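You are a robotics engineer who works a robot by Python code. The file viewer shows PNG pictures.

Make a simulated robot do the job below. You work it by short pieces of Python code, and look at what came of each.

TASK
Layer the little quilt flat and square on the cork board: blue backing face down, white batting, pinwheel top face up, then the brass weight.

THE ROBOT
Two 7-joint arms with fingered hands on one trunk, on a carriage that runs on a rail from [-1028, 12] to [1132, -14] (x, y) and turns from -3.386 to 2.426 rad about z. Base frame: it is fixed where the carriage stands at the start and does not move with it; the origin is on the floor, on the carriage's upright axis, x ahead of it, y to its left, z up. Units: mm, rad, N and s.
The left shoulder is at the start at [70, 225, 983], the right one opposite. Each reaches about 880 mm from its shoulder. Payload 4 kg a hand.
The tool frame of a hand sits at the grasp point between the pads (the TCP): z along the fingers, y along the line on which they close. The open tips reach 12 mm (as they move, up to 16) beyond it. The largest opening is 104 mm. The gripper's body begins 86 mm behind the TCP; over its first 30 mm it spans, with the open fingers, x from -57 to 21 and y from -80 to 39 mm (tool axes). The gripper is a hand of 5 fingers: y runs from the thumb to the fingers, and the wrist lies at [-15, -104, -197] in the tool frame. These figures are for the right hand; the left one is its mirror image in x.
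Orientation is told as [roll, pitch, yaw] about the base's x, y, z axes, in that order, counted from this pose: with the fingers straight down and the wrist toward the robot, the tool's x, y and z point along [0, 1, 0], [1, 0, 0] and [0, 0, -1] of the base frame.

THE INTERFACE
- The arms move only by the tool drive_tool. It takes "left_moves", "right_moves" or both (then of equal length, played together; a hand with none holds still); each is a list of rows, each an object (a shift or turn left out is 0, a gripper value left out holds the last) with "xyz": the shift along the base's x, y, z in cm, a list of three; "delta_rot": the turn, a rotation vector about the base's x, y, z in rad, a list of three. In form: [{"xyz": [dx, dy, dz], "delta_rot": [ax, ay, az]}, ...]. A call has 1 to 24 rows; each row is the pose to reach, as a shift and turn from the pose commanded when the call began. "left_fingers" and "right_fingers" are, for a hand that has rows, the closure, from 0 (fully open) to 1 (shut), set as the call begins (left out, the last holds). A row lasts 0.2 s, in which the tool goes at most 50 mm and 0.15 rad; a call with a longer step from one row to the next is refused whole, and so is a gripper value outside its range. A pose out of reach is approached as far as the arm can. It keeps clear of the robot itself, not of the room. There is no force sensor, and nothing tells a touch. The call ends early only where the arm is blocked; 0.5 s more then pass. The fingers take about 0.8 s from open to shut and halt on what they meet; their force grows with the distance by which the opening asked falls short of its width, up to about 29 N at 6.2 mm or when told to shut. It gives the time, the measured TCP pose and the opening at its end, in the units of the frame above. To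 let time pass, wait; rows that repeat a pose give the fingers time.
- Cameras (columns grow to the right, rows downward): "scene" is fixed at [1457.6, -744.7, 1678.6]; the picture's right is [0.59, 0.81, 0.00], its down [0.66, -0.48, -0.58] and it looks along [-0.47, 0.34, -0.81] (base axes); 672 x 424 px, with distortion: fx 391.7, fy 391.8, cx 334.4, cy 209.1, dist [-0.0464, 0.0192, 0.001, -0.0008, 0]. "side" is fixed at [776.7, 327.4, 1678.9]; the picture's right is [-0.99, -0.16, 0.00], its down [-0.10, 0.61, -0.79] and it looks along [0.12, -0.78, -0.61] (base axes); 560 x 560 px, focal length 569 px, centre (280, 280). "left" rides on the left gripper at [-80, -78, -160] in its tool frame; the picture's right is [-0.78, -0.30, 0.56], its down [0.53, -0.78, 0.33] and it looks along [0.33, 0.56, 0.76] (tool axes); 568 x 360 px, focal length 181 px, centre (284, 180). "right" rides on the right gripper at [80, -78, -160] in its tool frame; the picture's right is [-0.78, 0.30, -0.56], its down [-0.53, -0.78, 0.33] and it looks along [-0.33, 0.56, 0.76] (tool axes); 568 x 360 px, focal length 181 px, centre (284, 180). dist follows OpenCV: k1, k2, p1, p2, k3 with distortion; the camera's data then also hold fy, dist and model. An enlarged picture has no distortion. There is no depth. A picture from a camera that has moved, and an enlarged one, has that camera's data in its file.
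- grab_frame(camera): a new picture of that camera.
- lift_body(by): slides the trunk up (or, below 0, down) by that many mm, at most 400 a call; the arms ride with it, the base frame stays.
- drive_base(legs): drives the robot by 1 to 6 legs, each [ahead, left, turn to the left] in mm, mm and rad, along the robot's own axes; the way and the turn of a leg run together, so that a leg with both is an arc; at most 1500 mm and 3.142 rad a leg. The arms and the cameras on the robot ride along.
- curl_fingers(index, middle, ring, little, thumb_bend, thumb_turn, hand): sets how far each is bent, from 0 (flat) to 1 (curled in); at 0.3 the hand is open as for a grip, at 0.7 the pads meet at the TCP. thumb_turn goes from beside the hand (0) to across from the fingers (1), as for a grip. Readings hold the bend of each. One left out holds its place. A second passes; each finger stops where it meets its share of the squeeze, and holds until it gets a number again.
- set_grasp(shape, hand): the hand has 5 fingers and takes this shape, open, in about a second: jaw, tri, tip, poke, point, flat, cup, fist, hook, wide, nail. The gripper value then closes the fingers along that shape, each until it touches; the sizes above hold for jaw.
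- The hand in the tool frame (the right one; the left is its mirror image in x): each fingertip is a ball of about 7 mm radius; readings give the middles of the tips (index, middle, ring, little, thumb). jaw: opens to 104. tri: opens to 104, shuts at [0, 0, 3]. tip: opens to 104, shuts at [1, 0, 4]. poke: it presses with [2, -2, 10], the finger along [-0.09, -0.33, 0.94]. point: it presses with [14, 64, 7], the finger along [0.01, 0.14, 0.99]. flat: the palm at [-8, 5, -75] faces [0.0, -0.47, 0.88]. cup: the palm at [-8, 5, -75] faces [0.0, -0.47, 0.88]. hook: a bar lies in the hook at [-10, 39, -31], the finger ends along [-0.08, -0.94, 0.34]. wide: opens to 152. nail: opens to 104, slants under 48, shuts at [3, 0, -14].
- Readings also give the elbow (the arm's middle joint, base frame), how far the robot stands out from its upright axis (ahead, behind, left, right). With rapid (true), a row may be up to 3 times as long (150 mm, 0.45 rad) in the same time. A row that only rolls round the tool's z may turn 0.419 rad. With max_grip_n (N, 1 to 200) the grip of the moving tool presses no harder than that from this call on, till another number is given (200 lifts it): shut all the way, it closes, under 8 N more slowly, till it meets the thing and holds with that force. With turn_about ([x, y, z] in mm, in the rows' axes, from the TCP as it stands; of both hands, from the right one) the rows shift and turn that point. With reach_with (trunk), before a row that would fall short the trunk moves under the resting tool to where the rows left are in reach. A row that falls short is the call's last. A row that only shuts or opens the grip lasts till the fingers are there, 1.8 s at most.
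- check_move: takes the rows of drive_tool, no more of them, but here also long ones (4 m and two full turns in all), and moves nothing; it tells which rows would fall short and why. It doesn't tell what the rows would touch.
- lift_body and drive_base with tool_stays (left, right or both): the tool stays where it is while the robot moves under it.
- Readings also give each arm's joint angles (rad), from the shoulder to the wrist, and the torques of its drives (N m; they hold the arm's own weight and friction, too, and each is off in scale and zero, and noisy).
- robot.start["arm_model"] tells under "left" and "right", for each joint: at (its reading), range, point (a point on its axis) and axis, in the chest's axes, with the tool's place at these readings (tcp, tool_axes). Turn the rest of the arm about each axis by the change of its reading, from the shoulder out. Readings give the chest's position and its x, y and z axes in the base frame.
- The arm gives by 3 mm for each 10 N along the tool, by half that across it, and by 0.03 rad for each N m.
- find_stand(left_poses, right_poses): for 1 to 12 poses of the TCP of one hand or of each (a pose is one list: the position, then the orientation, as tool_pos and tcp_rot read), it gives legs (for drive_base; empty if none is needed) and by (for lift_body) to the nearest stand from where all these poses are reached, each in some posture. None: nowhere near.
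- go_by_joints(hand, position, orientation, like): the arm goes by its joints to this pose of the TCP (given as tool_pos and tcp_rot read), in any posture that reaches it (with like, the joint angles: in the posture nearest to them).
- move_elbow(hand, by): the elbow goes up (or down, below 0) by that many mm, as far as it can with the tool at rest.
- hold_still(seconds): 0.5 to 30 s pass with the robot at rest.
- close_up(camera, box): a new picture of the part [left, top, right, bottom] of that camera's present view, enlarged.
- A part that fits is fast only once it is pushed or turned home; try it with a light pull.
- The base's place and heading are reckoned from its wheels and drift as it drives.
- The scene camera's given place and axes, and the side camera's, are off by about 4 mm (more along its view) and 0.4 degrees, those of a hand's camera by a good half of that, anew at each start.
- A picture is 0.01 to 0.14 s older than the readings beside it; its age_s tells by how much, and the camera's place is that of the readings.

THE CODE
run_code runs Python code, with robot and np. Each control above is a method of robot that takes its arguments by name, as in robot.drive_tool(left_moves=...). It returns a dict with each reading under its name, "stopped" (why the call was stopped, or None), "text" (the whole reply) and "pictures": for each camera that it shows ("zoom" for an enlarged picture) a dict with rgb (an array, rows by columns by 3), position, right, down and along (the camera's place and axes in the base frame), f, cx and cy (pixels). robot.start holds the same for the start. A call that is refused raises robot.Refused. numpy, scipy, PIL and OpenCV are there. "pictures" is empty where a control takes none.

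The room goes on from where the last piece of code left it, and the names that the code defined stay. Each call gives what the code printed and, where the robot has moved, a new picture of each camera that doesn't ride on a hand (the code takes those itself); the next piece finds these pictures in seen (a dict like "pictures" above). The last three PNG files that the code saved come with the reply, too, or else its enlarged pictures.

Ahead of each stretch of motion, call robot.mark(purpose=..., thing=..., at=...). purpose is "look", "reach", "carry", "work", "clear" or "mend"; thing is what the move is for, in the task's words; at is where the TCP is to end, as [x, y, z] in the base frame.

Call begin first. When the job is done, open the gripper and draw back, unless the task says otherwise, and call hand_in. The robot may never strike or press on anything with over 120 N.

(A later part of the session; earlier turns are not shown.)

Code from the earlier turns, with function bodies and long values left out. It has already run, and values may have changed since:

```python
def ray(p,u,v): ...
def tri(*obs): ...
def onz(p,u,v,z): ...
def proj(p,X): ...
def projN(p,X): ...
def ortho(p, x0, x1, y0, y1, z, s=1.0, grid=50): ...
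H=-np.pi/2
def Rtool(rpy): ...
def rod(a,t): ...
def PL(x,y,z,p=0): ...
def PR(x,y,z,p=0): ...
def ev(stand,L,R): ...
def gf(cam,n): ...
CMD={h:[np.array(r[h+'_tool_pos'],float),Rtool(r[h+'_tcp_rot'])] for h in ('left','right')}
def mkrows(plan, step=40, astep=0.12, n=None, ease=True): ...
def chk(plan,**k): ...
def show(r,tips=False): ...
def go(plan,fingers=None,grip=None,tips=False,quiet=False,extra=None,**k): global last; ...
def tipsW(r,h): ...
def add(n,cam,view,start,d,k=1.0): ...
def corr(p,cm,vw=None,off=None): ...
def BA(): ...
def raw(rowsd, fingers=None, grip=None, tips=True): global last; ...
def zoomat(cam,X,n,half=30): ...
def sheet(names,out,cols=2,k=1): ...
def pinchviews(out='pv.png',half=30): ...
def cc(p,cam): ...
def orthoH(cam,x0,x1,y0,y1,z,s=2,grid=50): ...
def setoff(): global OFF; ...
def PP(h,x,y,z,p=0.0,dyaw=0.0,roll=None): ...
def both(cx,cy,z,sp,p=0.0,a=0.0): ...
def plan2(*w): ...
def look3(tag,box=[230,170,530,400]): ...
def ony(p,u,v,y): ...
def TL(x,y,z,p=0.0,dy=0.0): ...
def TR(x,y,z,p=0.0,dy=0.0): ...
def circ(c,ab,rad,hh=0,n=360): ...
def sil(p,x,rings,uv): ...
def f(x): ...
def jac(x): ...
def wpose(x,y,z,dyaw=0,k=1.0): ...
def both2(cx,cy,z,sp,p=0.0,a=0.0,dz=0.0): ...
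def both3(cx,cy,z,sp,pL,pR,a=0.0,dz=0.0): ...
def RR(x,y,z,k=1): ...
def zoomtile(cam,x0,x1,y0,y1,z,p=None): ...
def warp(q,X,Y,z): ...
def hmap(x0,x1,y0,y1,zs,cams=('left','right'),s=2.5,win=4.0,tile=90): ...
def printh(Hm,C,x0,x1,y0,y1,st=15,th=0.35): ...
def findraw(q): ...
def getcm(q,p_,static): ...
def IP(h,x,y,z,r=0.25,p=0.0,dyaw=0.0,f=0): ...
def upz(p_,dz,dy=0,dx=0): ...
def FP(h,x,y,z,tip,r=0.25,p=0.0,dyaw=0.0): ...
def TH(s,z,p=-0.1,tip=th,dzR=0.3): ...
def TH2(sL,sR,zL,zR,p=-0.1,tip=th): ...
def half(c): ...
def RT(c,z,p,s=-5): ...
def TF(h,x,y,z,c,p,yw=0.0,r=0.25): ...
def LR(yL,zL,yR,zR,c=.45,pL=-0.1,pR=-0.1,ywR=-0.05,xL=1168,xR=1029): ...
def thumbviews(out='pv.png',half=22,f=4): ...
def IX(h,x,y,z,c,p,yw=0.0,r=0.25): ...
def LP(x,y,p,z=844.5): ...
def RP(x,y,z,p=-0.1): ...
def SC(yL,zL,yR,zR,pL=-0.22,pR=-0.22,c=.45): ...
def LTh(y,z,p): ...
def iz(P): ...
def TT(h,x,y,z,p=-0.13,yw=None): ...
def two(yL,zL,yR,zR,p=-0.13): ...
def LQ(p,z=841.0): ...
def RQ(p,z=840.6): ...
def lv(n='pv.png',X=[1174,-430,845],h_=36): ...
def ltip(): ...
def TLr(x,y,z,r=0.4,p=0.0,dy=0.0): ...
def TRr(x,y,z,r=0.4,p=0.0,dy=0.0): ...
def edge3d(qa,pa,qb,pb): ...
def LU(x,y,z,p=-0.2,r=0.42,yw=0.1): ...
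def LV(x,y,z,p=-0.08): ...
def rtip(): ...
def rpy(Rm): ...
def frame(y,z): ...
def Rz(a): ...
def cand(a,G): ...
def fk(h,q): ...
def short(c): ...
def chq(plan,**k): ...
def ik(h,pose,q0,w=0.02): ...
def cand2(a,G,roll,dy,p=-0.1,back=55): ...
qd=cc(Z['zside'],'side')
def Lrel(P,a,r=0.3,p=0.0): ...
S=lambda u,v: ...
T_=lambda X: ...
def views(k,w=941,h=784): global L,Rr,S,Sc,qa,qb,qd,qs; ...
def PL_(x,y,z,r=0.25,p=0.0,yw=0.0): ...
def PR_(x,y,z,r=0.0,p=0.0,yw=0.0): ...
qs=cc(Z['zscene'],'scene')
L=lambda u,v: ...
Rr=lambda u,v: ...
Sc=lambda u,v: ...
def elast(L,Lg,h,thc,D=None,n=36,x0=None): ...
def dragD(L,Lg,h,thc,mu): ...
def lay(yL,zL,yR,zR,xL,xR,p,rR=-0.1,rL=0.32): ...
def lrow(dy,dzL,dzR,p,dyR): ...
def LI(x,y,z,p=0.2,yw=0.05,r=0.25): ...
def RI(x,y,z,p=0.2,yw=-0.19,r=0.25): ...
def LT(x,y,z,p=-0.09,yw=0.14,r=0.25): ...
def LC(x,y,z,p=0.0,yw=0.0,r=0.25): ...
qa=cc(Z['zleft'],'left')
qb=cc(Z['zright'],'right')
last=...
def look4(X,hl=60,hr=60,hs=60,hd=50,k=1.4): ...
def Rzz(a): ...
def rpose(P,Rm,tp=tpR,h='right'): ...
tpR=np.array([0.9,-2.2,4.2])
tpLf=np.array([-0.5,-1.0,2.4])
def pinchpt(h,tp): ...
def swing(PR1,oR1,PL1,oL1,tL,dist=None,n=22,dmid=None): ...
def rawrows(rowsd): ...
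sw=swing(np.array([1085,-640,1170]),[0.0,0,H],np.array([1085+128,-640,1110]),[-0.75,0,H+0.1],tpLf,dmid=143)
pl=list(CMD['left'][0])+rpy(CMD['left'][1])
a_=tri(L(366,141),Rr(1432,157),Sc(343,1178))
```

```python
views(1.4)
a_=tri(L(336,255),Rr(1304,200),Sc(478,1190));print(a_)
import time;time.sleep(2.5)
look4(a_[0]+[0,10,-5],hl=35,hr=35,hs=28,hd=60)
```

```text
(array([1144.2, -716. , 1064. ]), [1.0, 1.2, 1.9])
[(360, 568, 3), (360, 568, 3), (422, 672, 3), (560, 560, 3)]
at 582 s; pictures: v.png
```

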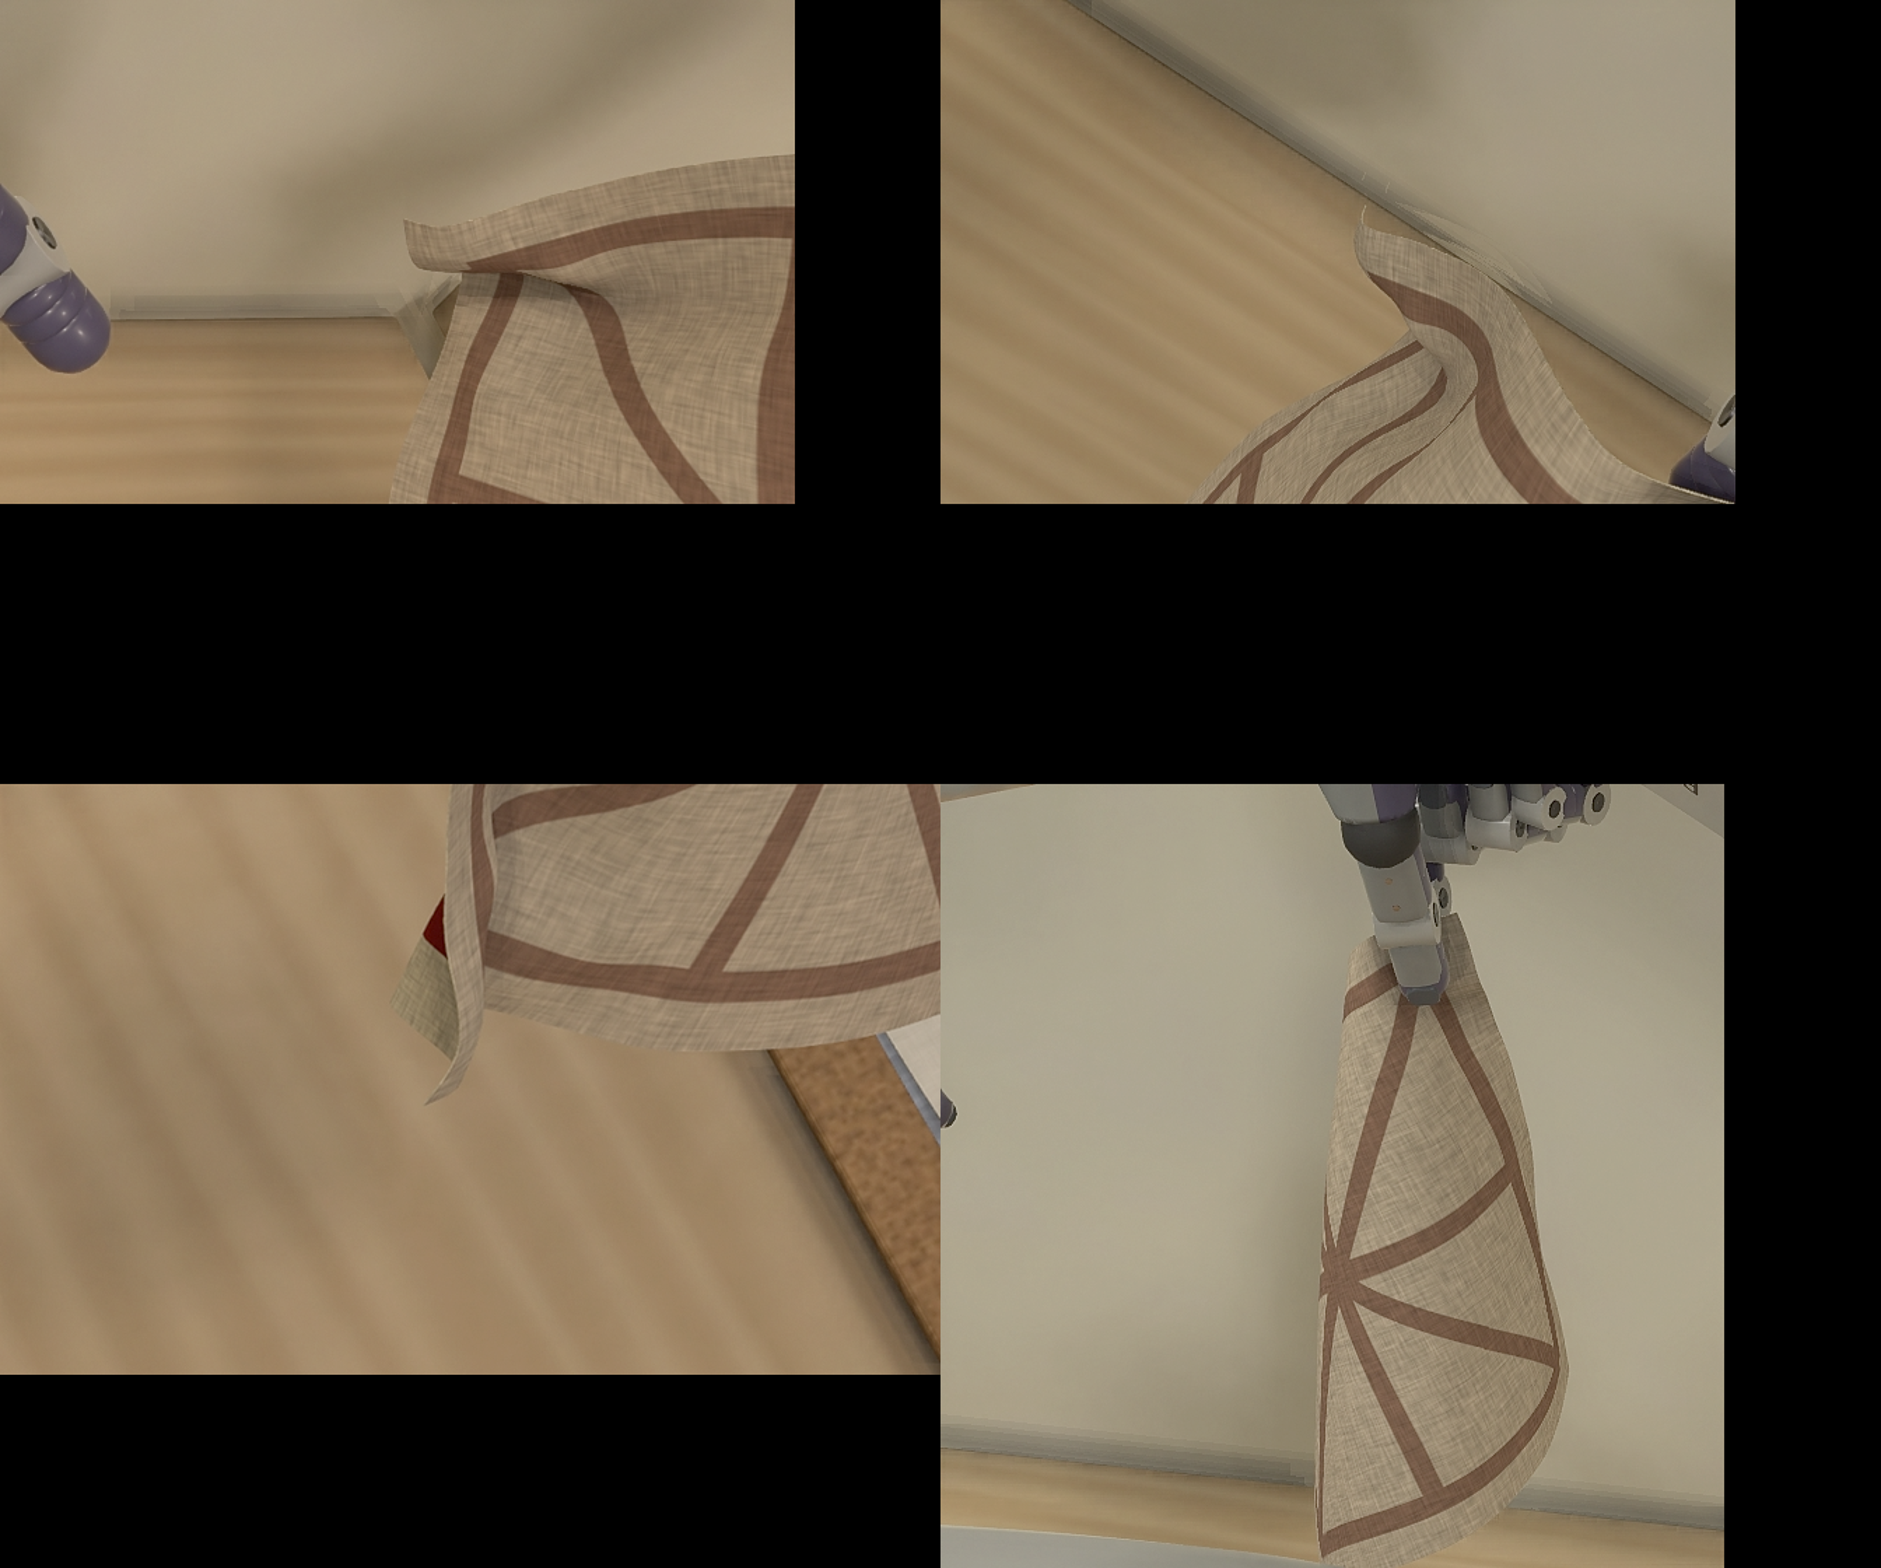

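```python
views(1.4)
c0=tri(L(404,220),Rr(1366,206),Sc(425,1105));print('corner',c0)
c1=tri(L(468,265),Rr(1368,273));print('inner',c1)
pL=lambda pts:[(u/1.4,v/1.4) for u,v in pts];pR=lambda pts:[((u-941)/1.4,v/1.4) for u,v in pts];pS=lambda pts:[(u/1.4,(v-784)/1.4) for u,v in pts]
print('near',[e[0] for e in edge3d(qa,pL([(430,231),(470,221),(540,199),(620,177),(700,162),(780,155)]),qs,pS([(425,1105),(445,1085),(458,1055),(453,1000),(447,930),(446,860),(452,790)]))])
print('near(R)',[e[0] for e in edge3d(qa,pL([(430,231),(470,221),(540,199),(620,177),(700,162),(780,155)]),qb,pR([(1366,206),(1364,224),(1420,238),(1460,256),(1495,280),(1545,355),(1600,440),(1660,483)]))])
print('left edge',[e[0] for e in edge3d(qa,pL([(406,240),(411,258),(428,270)]),qs,pS([(425,1105),(460,1090),(478,1040),(485,1000)]))])
print('mid left seam',tri(L(459,477),Rr(1259,452),Sc(705,970)))
PR0=pinchpt('right',tpR)
for yw in (0.6,0.8,1.0,1.2,1.4):
    print(yw,[chq({'right':[rpose(P,Rtool([rr,pp,H+yw]),tpR)]})[:60] for P,rr,pp in (([1085,-640,1170],0,0),([1085,-600,1170],0,0),([1085,-620,1170],-0.3,0))])
```

```text
corner (array([1144.2, -716.1, 1064. ]), [1.1, 1.1, 2.0])
inner (array([1137.3, -700.1, 1066.9]), [0.1, 0.1])
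near [array([1141.2, -711.5, 1065.3]), array([1139.4, -706.6, 1075.2]), array([1133.1, -701.5, 1089.6]), array([1126.8, -695.1, 1104.8]), array([1123.6, -688.9, 1117.9]), array([1125.1, -684.7, 1128.4])]
near(R) [array([1112.3, -729.8, 1042.9]), array([1114.6, -721.7, 1057.1]), array([1146.5, -693.8, 1098.3]), array([1133.9, -691.4, 1108.8]), array([1146.6, -675.7, 1130.8]), array([1122. , -677.6, 1132.2])]
left edge [array([1138.4, -715.9, 1056. ]), array([1136.5, -713.2, 1052.6]), array([1136.5, -707.4, 1055.4])]
mid left seam (array([1133.5, -663.8, 1032.1]), [1.1, 0.5, 1.5])
0.6 ['every row is in reach', 'every row is in reach', 'every row is in reach']
0.8 ['every row is in reach', 'every row is in reach', 'every row is in reach']
1.0 ['every row is in reach', 'every row is in reach', 'every row is in reach']
1.2 ['right hand would fall short: row 11, 12, 13 (row 11: joint 7', 'right hand would fall short: row 11, 12, 13 (row 11: joint 7', 'right hand would fall short: row 12, 13 (row 12: joint 7 at ']
1.4 ['right hand would fall short: row 11, 12, 13, 14, 15 (row 11:', 'right hand would fall short: row 11, 12, 13, 14, 15 (row 11:', 'right hand would fall short: row 12, 13, 14, 15 (row 12: joi']
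at 582 s; pictures: scene, side
```

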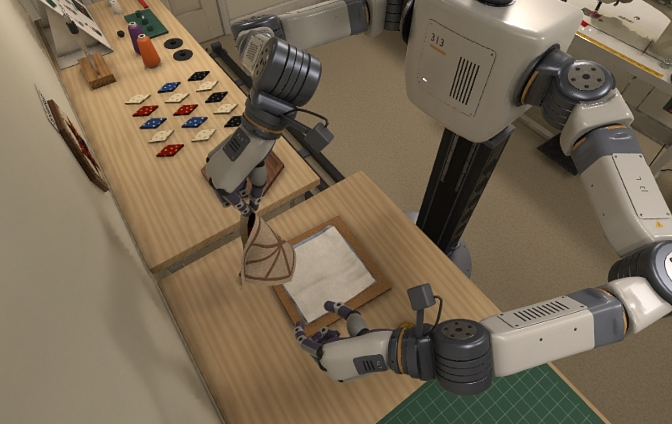

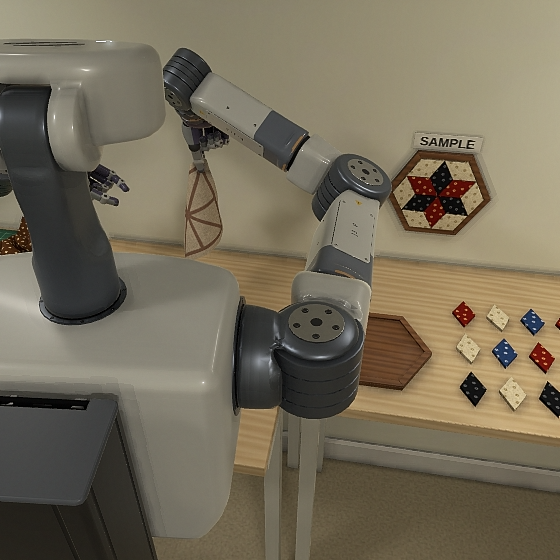

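```python
tpL=np.array([-0.9,-2.0,4.2])
PR0=pinchpt('right',tpR)
pred=PR0+Rzz(1.0)@(c1[0]-PR0);print(pred)
oL=[-1.25,0.0,H-0.2];RmL=Rtool(oL)
preL=rpose(pred-55*RmL[:,2],RmL,tpL,'left');print(np.round(preL,2))
plan={'right':[rpose(PR0,Rtool([0,0,H+1.0]),tpR)],'left':[preL]}
t=chq(plan,step=25,astep=0.075);print(t)
if t.startswith('every'):
    robot.mark(purpose='reach',thing='pinwheel top, first corner anew',at=[float(x) for x in pred])
    r=go(plan,step=25,astep=0.075);ltip();rtip()
    time.sleep(2.6)
    look4(pred,hl=35,hr=35,hs=28,hd=28)
```

```text
[1163.83 -628.46 1066.9 ]
[1219.07 -641.94 1084.41   -1.25    0.     -1.77]
every row is in reach
left [1219.2 -642.5 1084.4] [-1.248, 0.003, -1.769] dev [ 0.1 -0.6 -0. ] w 40.7 q [ 1.12  0.79 -1.13  1.26  2.46 -0.83  0.05]
right [1085.2 -643.1 1175.3] [-0.001, 0.0, -0.618] dev [-0.7  0.  -0.4] w 0.1 q [ 1.7   0.39 -1.37  1.35 -1.59  1.2  -3.01]
chest [1025.3, -12.1, 1238.9] t 585.7
index [1210.1 -667.6 1082.9] thumb [1222.4 -614.5 1083.4] [0.1, 26.4, 4.2] [0.3, -28.1, 2.6] [0.55, 0.93, 0.95, 0.96, 0.54, 1.0]
R index [1089.9 -644.7 1171.2] thumb [1077.9 -639.6 1171.6] [1.4, 4.8, 4.1] [-1.4, -8.0, 3.7] [0.68, 0.97, 0.98, 0.99, 0.7, 1.0]
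[(360, 568, 3), (360, 568, 3), (422, 672, 3), (560, 560, 3)]
at 587 s; pictures: scene, side, v.png
```

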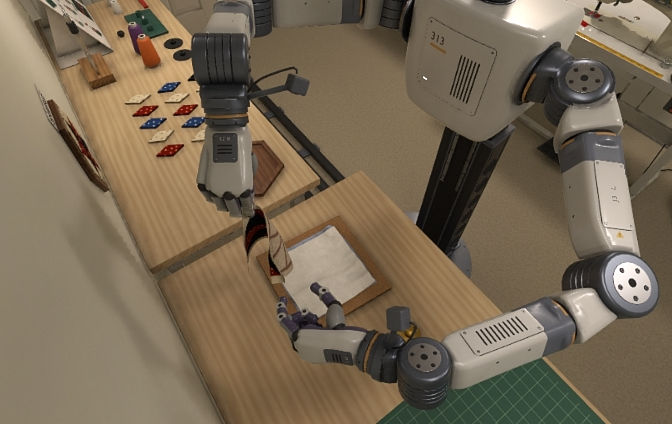

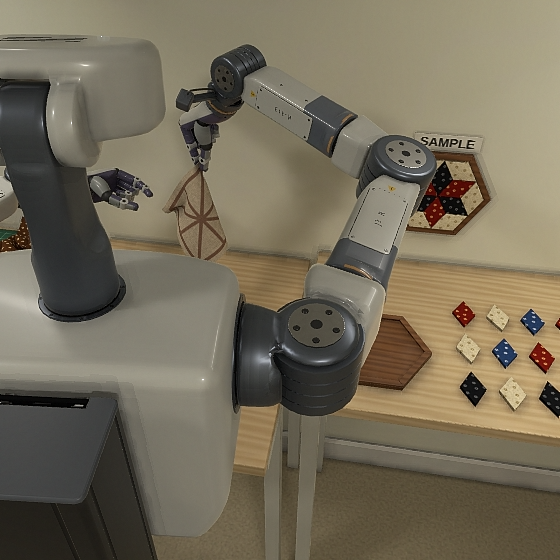

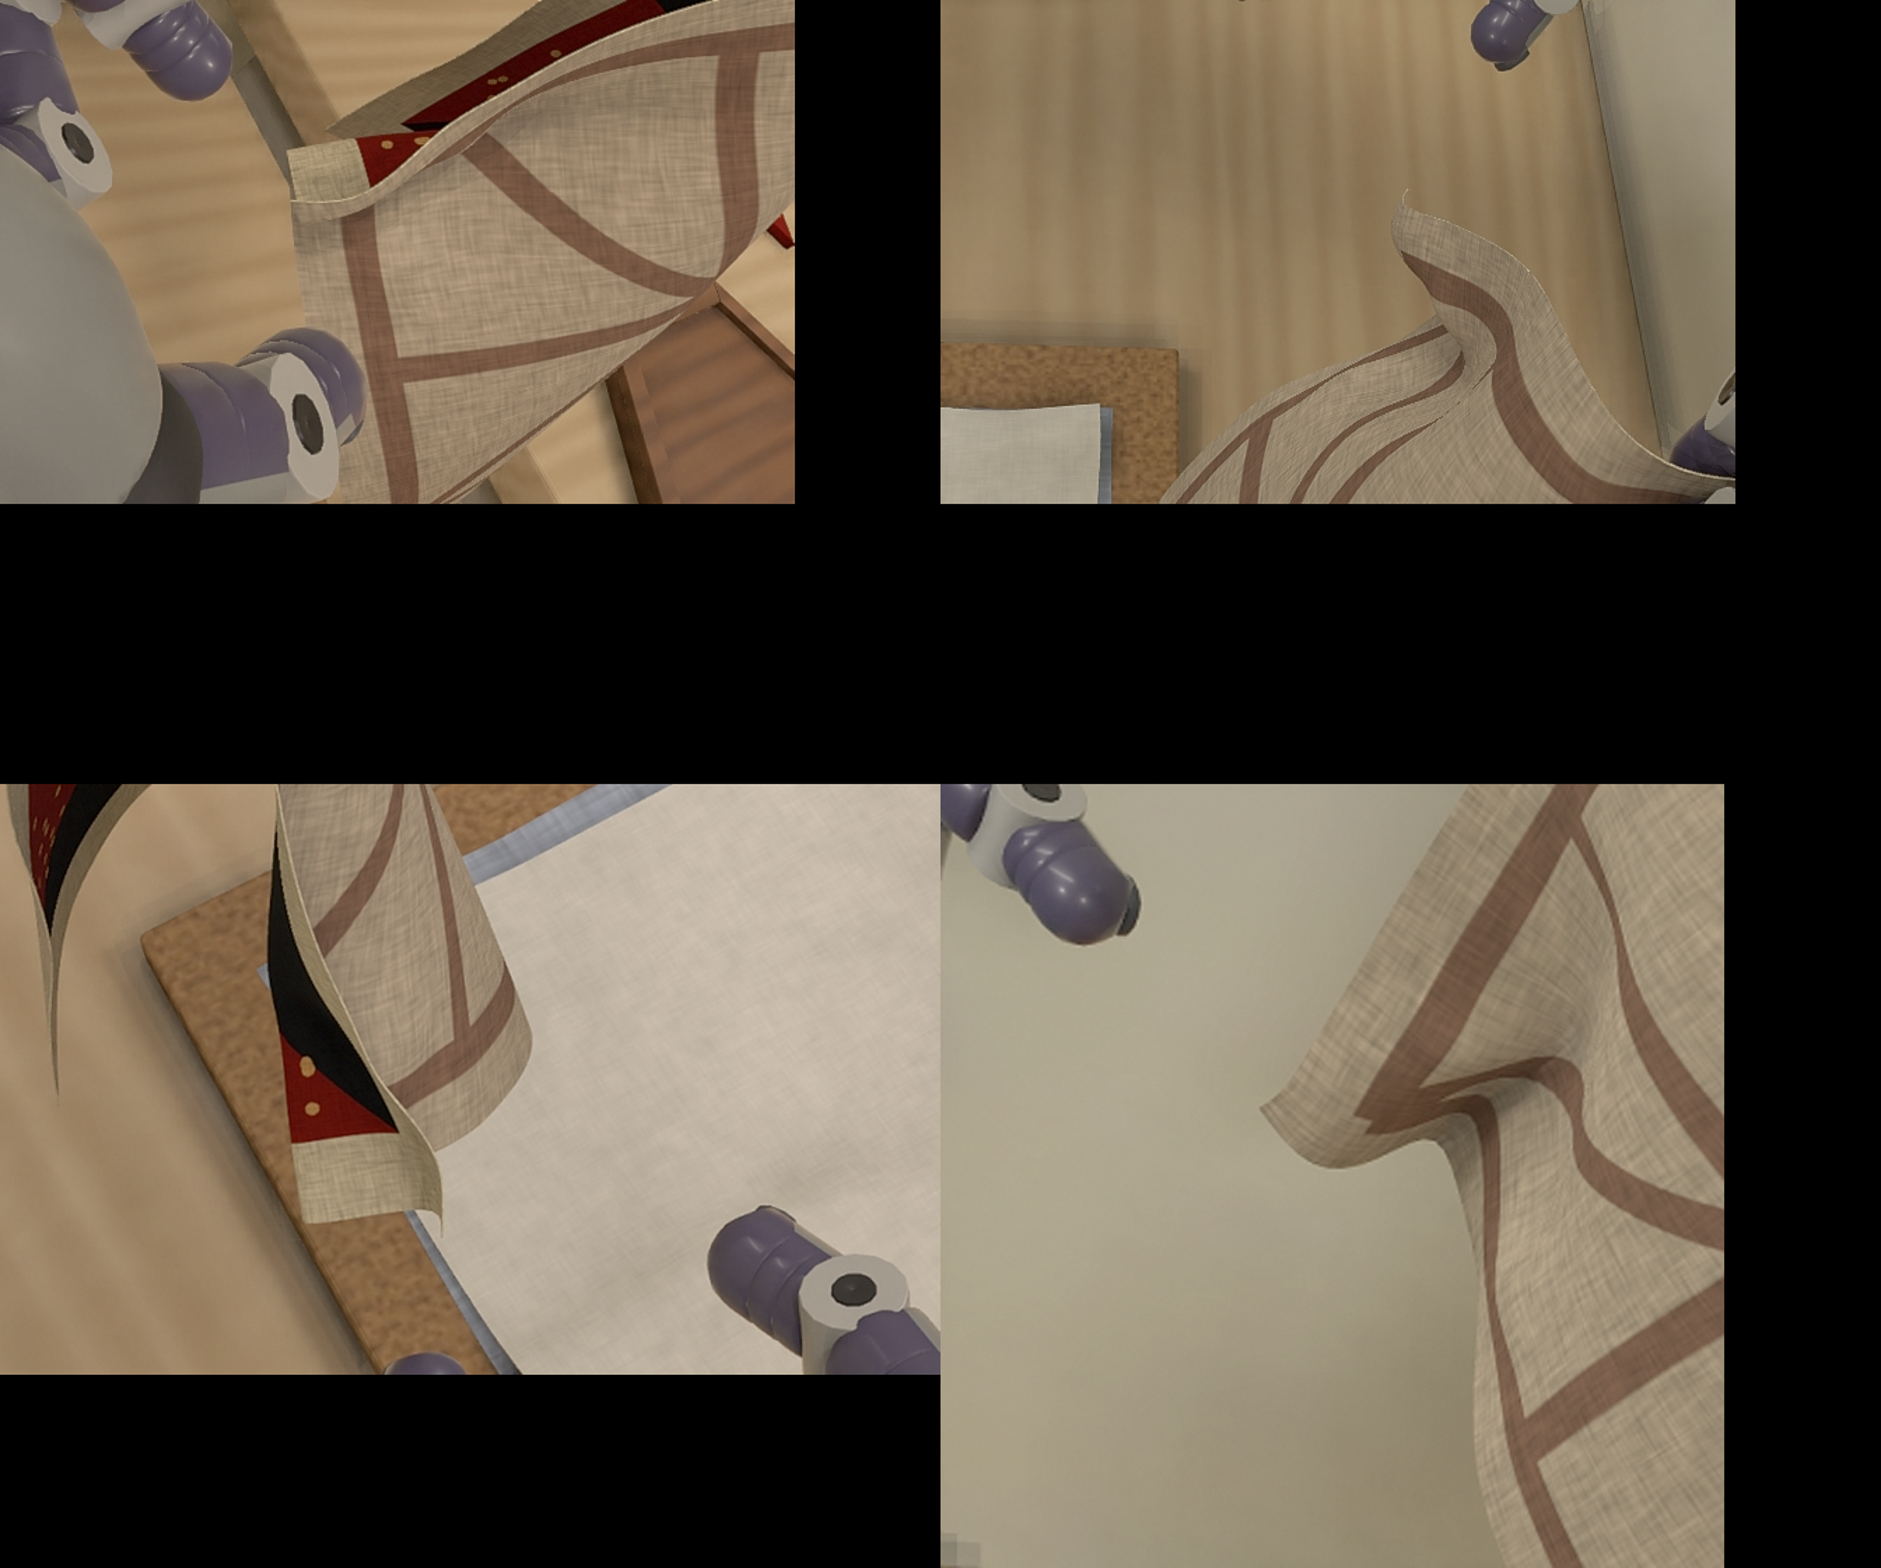

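```python
views(1.4)
c0=tri(L(290,200),Rr(1408,189),Sc(443,1236),S(1260,1108))
c1=tri(Rr(1401,252),Sc(399,1132),S(1356,1116))
rg=tri(L(288,151),Sc(305,1223));rg2=tri(L(359,140),Sc(292,1143))
ne=tri(L(718,57),S(1562,790))
dn=tri(L(398,370),Rr(1261,426),S(1530,1440))
ti=tri(L(190,58),Rr(1500,35),S(1080,895));tt=tri(L(305,385),Sc(757,1258))
R_=Rtool(last['left_tcp_rot']);P_=np.array(last['left_tool_pos'])
for n_,v in (('corner',c0),('inner',c1),('ridge',rg),('ridge in',rg2),('near mid',ne),('left mid',dn),('idx',ti),('thb',tt)): print(n_,v[0],(R_.T@(v[0]-P_)).round(1),v[1])
e_=edge3d(qd,[((u-941)/1.4,(v-784)/1.4) for u,v in [(1290,1085),(1330,1020),(1380,935),(1440,835)]],qs,pS([(443,1236),(440,1170),(420,1125),(385,1075),(345,1015),(315,945),(295,870),(280,790)]))
for v in e_: print('near edge',v[0],(R_.T@(v[0]-P_)).round(1))
e_=edge3d(qd,[((u-941)/1.4,(v-784)/1.4) for u,v in [(1285,1140),(1310,1162),(1340,1168),(1380,1155)]],qs,pS([(443,1236),(440,1220),(425,1211),(400,1212),(350,1221),(305,1223)]))
for v in e_: print('left edge',v[0],(R_.T@(v[0]-P_)).round(1))
```

```text
corner [1179.4 -647.6 1061.6] [ 9.5 12.9 43.3] [1.5, 0.5, 1.6, 0.6]
inner [1161.5 -642.4 1066. ] [-0.5 11.3 59.5] [1.1, 2.3, 1.4]
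ridge [1156.4 -662.9 1047.3] [16.8 32.5 66.3] [1.0, 1.0]
ridge in [1147.1 -658.3 1057.3] [ 4.2 29.8 72.7] [0.6, 0.6]
near mid [1124.6 -636.4 1122.5] [-66.   12.5  77. ] [3.1, 3.1]
left mid [1133.5 -618.6 1026. ] [ 27.3  -6.4 102.7] [0.5, 0.8, 0.7]
idx [1211.4 -667.4 1082.9] [ 0.5 26.   3.1] [0.4, 0.9, 0.9]
thb [1219.3 -613.4 1080.6] [  1.9 -28.5   6.6] [1.4, 1.4]
near edge [1173.1 -643.8 1068.7] [ 0.6 10.4 47.6]
near edge [1165.1 -643.  1080.9] [-13.5  11.2  51.3]
near edge [1156.6 -645.1 1094.7] [-29.1  14.8  54.4]
near edge [1145.5 -645.  1112.1] [-49.1  16.9  59.3]
left edge [1176.  -646.4 1057.6] [12.2 12.4 47.9]
left edge [1172.1 -645.  1054.9] [13.5 11.8 52.7]
left edge [1168.1 -646.3 1053.5] [13.6 13.9 56.6]
left edge [1164.1 -652.5 1052.4] [13.8 20.7 59.5]
at 587 s; pictures: none, as the robot has not moved
```

```python
sh=R_@np.array([-0.8,12.5,55.3]);poL=list(CMD['left'][0]+sh)+rpy(CMD['left'][1])
mid_=list(CMD['left'][0]+R_@np.array([-0.6,10.5,28]))+poL[3:]
r=go({'left':[mid_,poL]},step=18,fingers={'left':0.68});ltip();rtip()
look4(c1[0],hl=28,hr=28,hs=24,hd=22)
```

```text
left [1164.4 -643.6 1066.8] [-1.248, 0.003, -1.769] dev [-0.6  0.2 -0.8] w 31.3 q [ 1.11  0.72 -1.19  1.31  2.42 -0.7   0.08]
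right [1085.4 -643.3 1175.2] [-0.002, 0.001, -0.62] dev [-0.5 -0.2 -0.5] w 0.1 q [ 1.71  0.39 -1.38  1.35 -1.58  1.19 -3.  ]
chest [1024.9, -12.6, 1240.9] t 588.6
index [1156.5 -666.3 1065.3] thumb [1166.9 -619.7 1066.2] [0.3, 23.8, 3.6] [-0.1, -23.9, 2.3] [0.56, 0.93, 0.95, 0.96, 0.58, 1.0]
R index [1090.1 -645.  1171.1] thumb [1078.1 -639.8 1171.5] [1.4, 4.8, 4.1] [-1.4, -8.0, 3.7] [0.68, 0.97, 0.98, 0.99, 0.7, 1.0]
[(360, 568, 3), (360, 568, 3), (422, 672, 3), (560, 560, 3)]
at 589 s; pictures: scene, side, v.png
```

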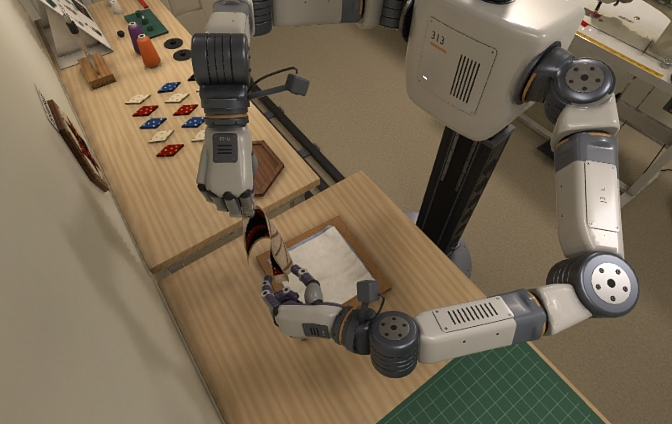

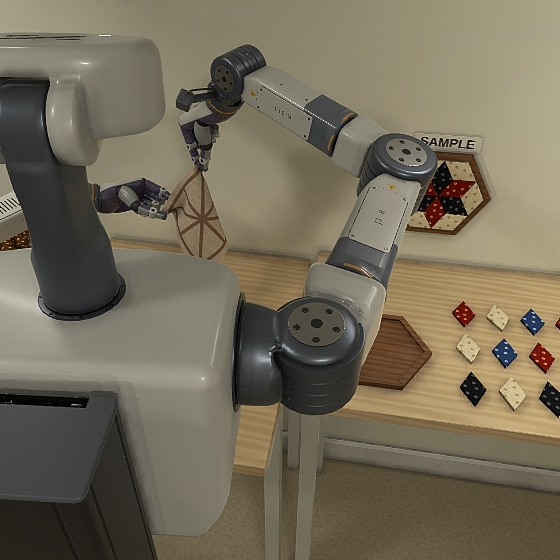

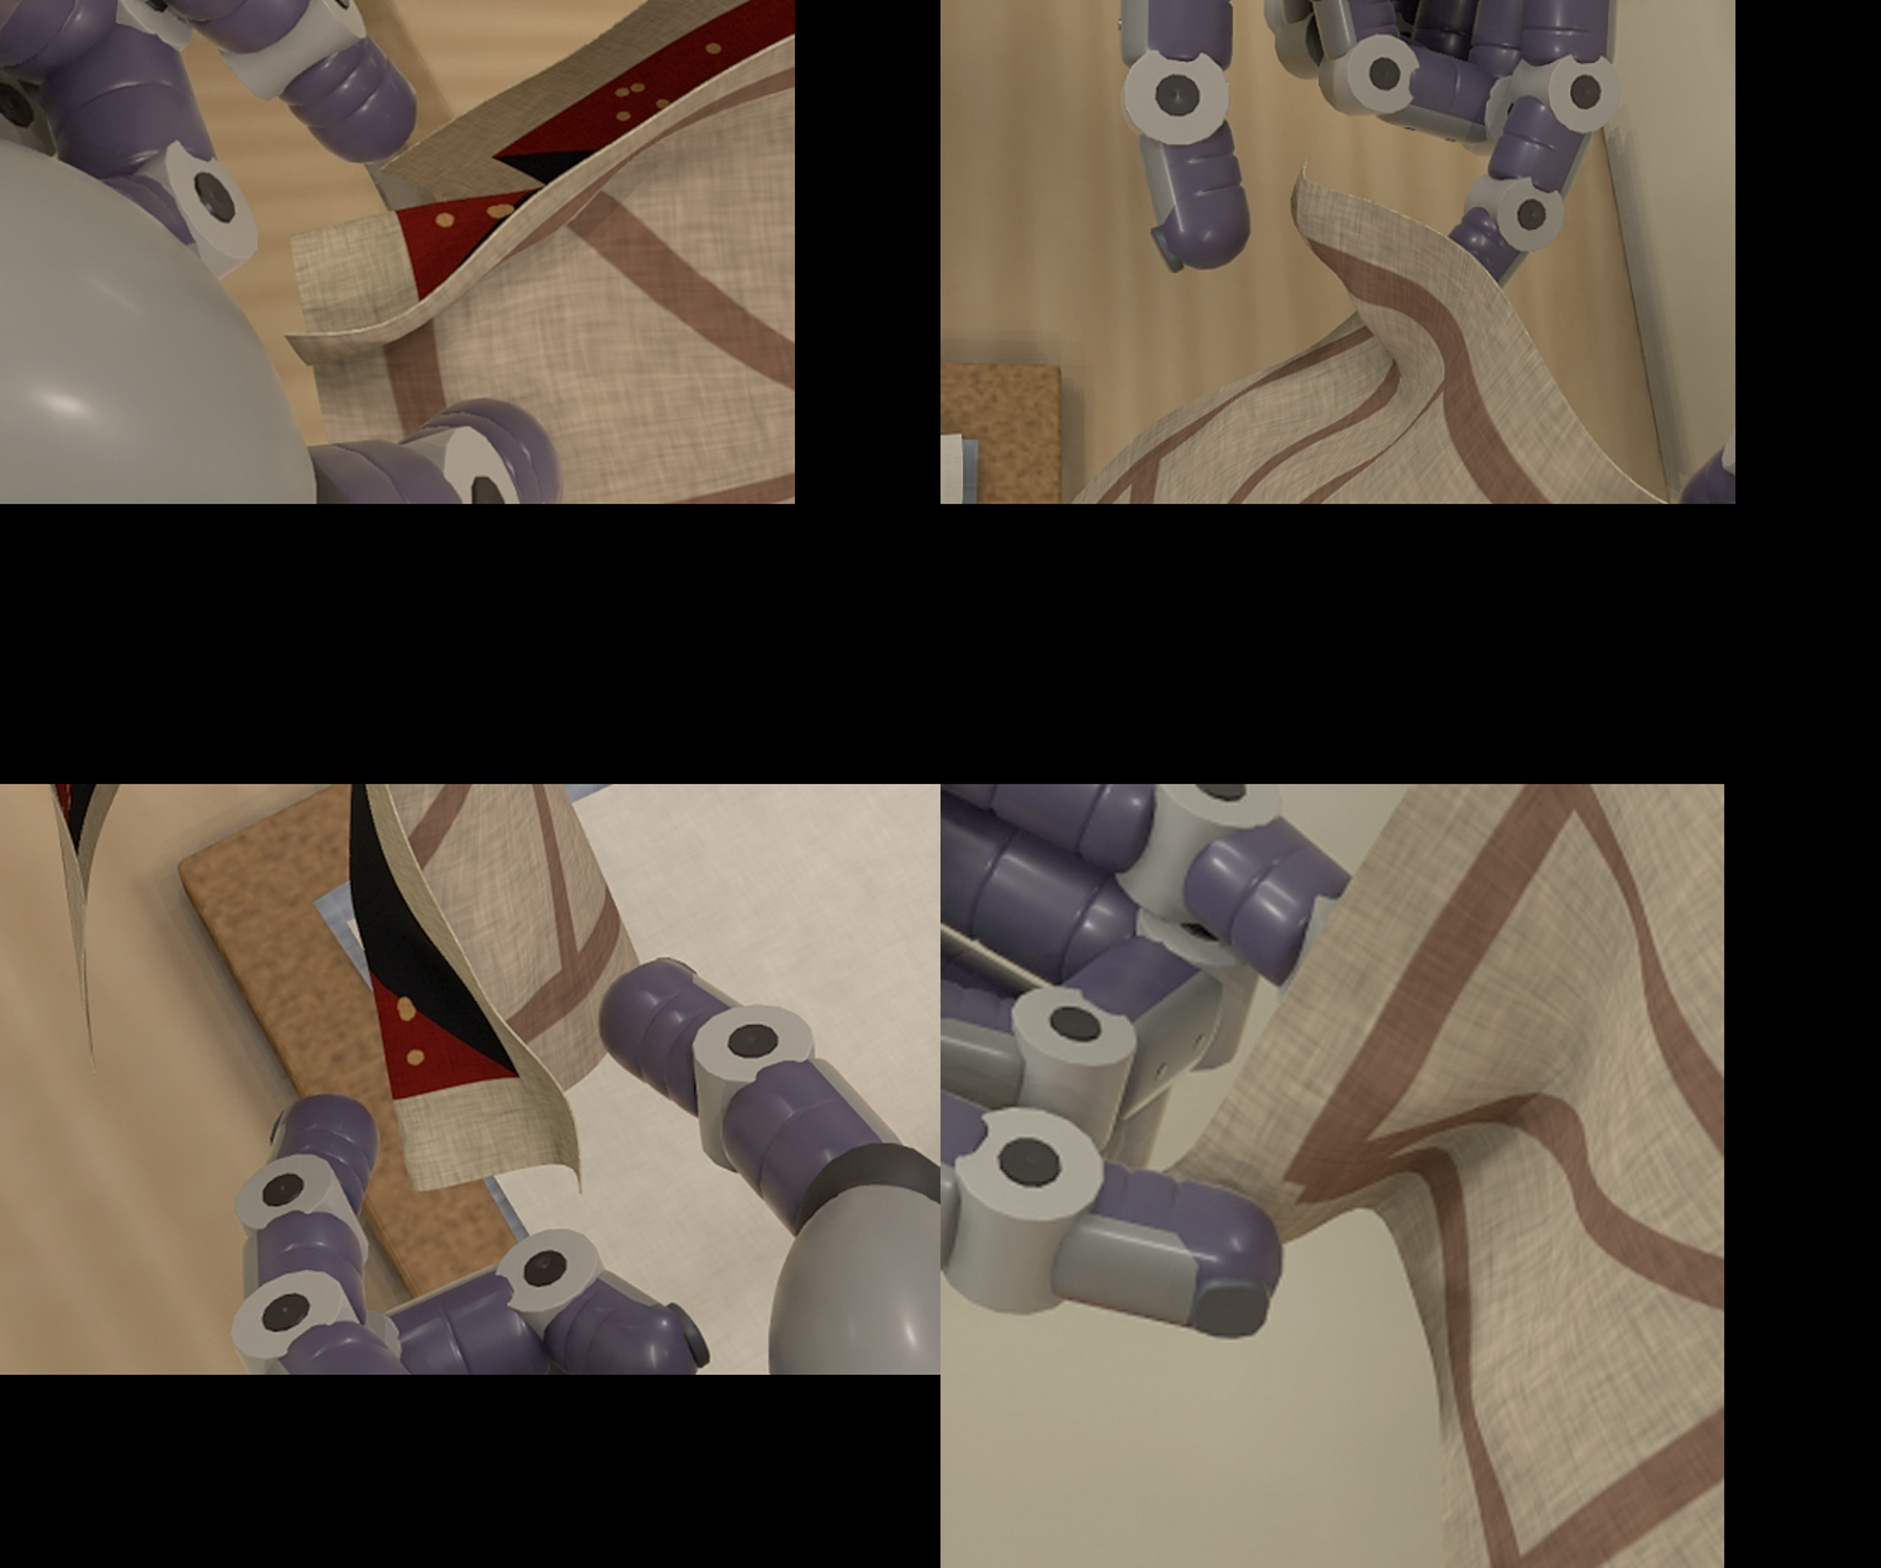

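```python
views(1.4)
c0=tri(L(286,335),Rr(1307,158),Sc(581,1193));c1=tri(Rr(1307,241),Sc(518,1076),S(1284,1182))
R_=Rtool(last['left_tcp_rot']);P_=np.array(last['left_tool_pos'])
for n_,v in (('corner',c0),('inner',c1)): print(n_,(R_.T@(v[0]-P_)).round(1),v[1])
pc=R_.T@(c1[0]-P_)
if abs(pc[0])<3.5 and abs(pc[2]-4.5)<3.5:
    r=raw({'left':[poL]*8},fingers={'left':1.0},grip=3,tips=False);ltip();rtip()
    look4(c1[0],hl=28,hr=28,hs=24,hd=22)
```

```text
corner [ 10.7  -6.6 -12.2] [1.4, 0.6, 1.5]
inner [ 0.2 -6.6  3.6] [1.0, 2.4, 1.6]
left [1164.7 -643.5 1067.1] [-1.248, 0.002, -1.769] dev [-0.3  0.3 -0.5] w 0.1 q [ 1.11  0.72 -1.19  1.31  2.42 -0.7   0.08]
right [1085.4 -643.2 1175.4] [-0.002, 0.001, -0.62] dev [-0.5 -0.1 -0.3] w 0.1 q [ 1.71  0.39 -1.38  1.35 -1.58  1.19 -3.  ]
chest [1024.9, -12.4, 1240.9] t 591.1
index [1159.8 -647.2 1066.4] thumb [1162.8 -634.9 1065.7] [-0.6, 4.6, 4.1] [0.2, -8.1, 3.8] [0.68, 0.97, 0.99, 1.0, 0.7, 1.0]
R index [1090.1 -644.9 1171.3] thumb [1078.1 -639.7 1171.7] [1.4, 4.8, 4.1] [-1.4, -8.0, 3.7] [0.68, 0.97, 0.98, 0.99, 0.7, 1.0]
[(360, 568, 3), (360, 568, 3), (422, 672, 3), (560, 560, 3)]
at 591 s; pictures: scene, side, v.png
```

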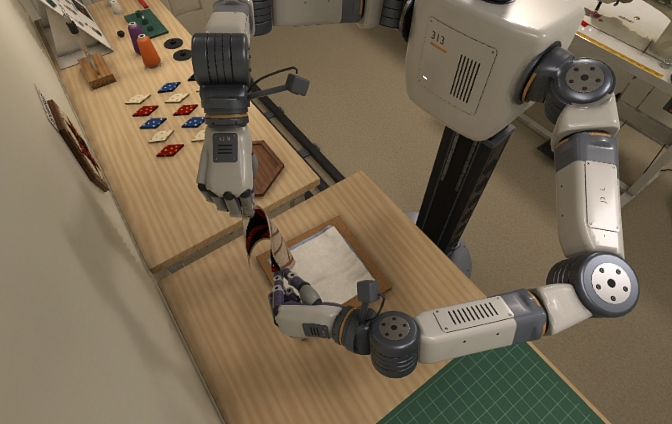

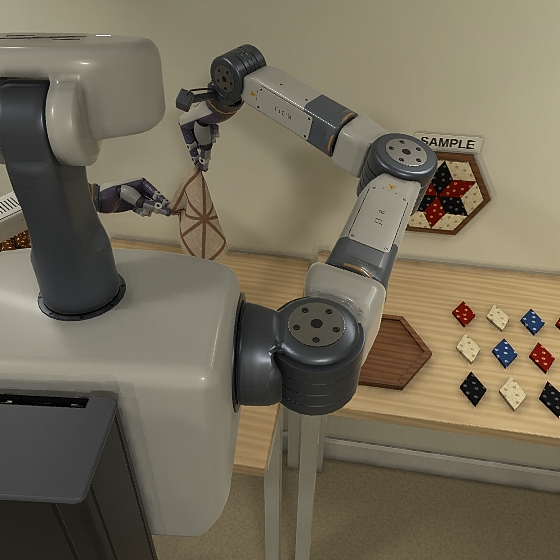

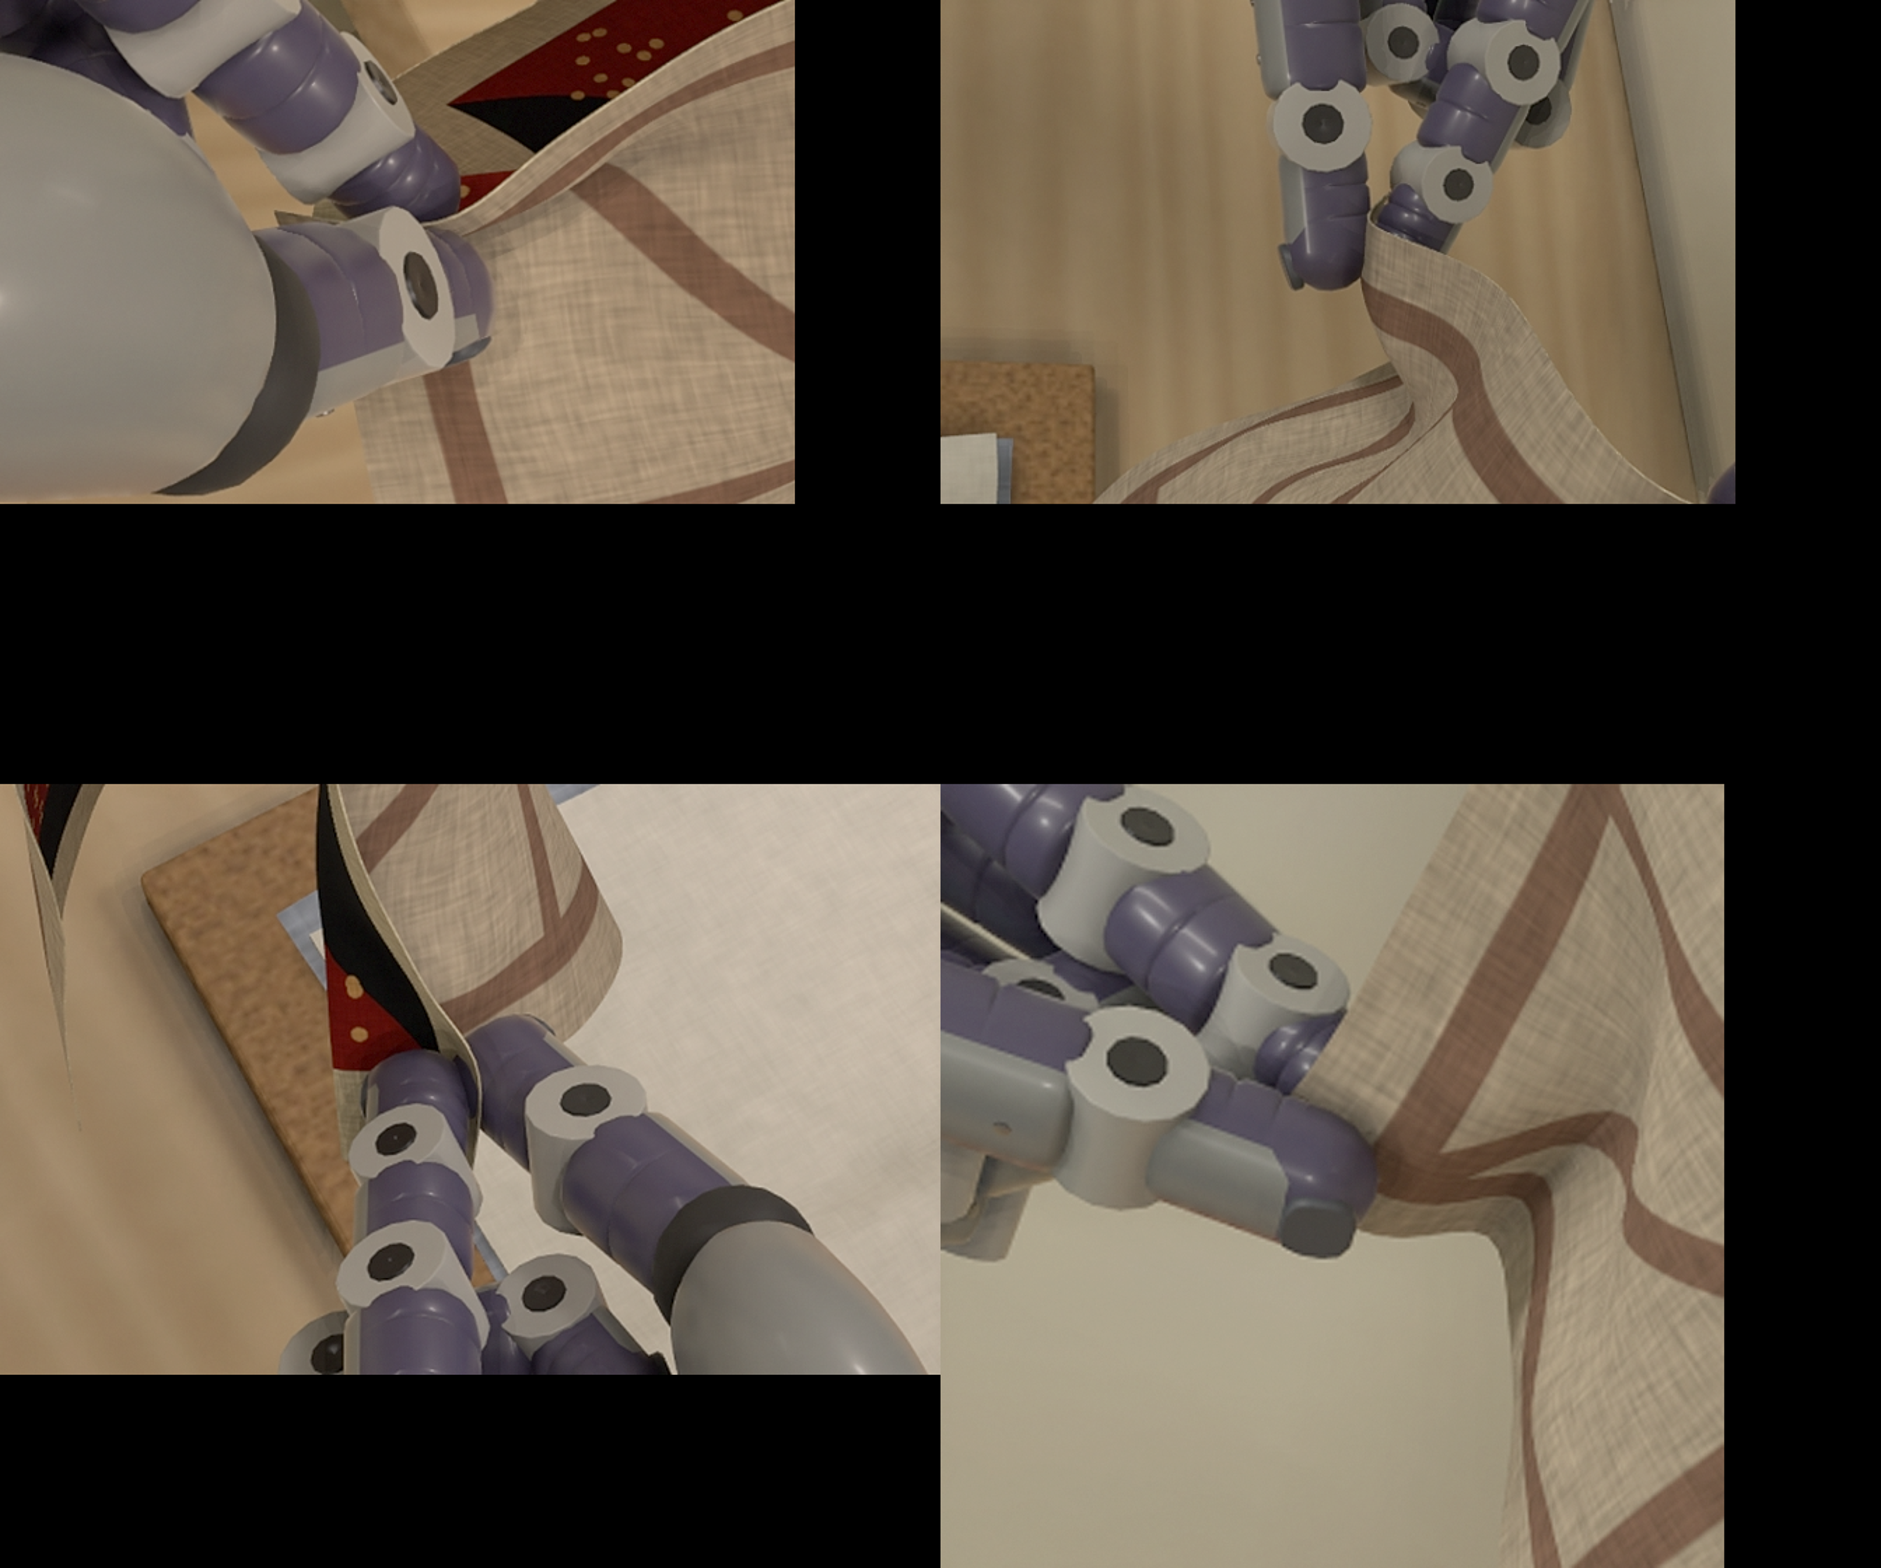

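```python
tpL=np.array([-0.2,-1.8,4.0]);tpR=np.array([0.0,-1.6,3.9]);th=-0.065
uu=np.array([np.cos(th),np.sin(th),0]);vv_=np.array([-np.sin(th),np.cos(th),0])
Cq=np.array([1098.5,-520,0.0])
def two(v,z,p=0.0,w=150.0,du=0.0,rR=0.3,rL=0.27,dz=0.0,dv=0.0):
    c=Cq+vv_*v+uu*du+[0,0,z]
    PLp=c+uu*w/2+[0,0,dz/2]+vv_*dv/2;PRp=c-uu*w/2-[0,0,dz/2]-vv_*dv/2
    return rpose(PLp,Rtool([-rL,p,H+th]),tpL,'left'),rpose(PRp,Rtool([rR,p,H+th]),tpR,'right'),PLp,PRp
_,_,PL1,PR1=two(-98,1045,0,149)
print(np.linalg.norm(pinchpt('left',tpL)-pinchpt('right',tpR)))
sw=swing(PR1,[0.3,0,H+th],PL1,[-0.27,0,H+th],tpL,n=18)
c=robot.check_move(**rawrows(sw));print(short(c))
if short(c).startswith('every'):
    robot.mark(purpose='carry',thing='pinwheel top',at=[float(x) for x in PR1])
    r=raw(sw,tips=False);ltip();rtip();time.sleep(2.6)
    look4((PL1+PR1)/2-[0,0,75],hl=110,hr=110,hs=70,hd=60)
```

```text
128.51490342794935
every row is in reach
left [1167.9 -624.9 1048.2] [-0.272, 0.0, -1.632] dev [-0.  -0.1 -0.3] w 0.1 q [ 1.78  0.66 -1.88  1.7   1.28 -0.79  1.15]
right [1016.3 -616.3 1049.5] [0.294, 0.015, -1.686] dev [ 0.3 -0.6 -0.7] w 0.1 q [ 1.53  0.63 -1.54  1.85 -2.21  1.26 -1.52]
chest [1024.8, -12.4, 1241.0] t 595.2
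index [1165.9 -629.4 1044.4] thumb [1167.6 -616.8 1044.5] [-0.6, 4.6, 4.1] [0.2, -8.1, 3.8] [0.68, 0.97, 0.99, 1.0, 0.7, 1.0]
R index [1018.3 -621.3 1045.9] thumb [1018.4 -608.7 1046.1] [1.4, 4.8, 4.1] [0.1, -7.7, 3.7] [0.68, 0.97, 0.98, 0.99, 0.7, 1.0]
[(360, 568, 3), (360, 568, 3), (422, 672, 3), (560, 560, 3)]
at 595 s; pictures: scene, side, v.png
```

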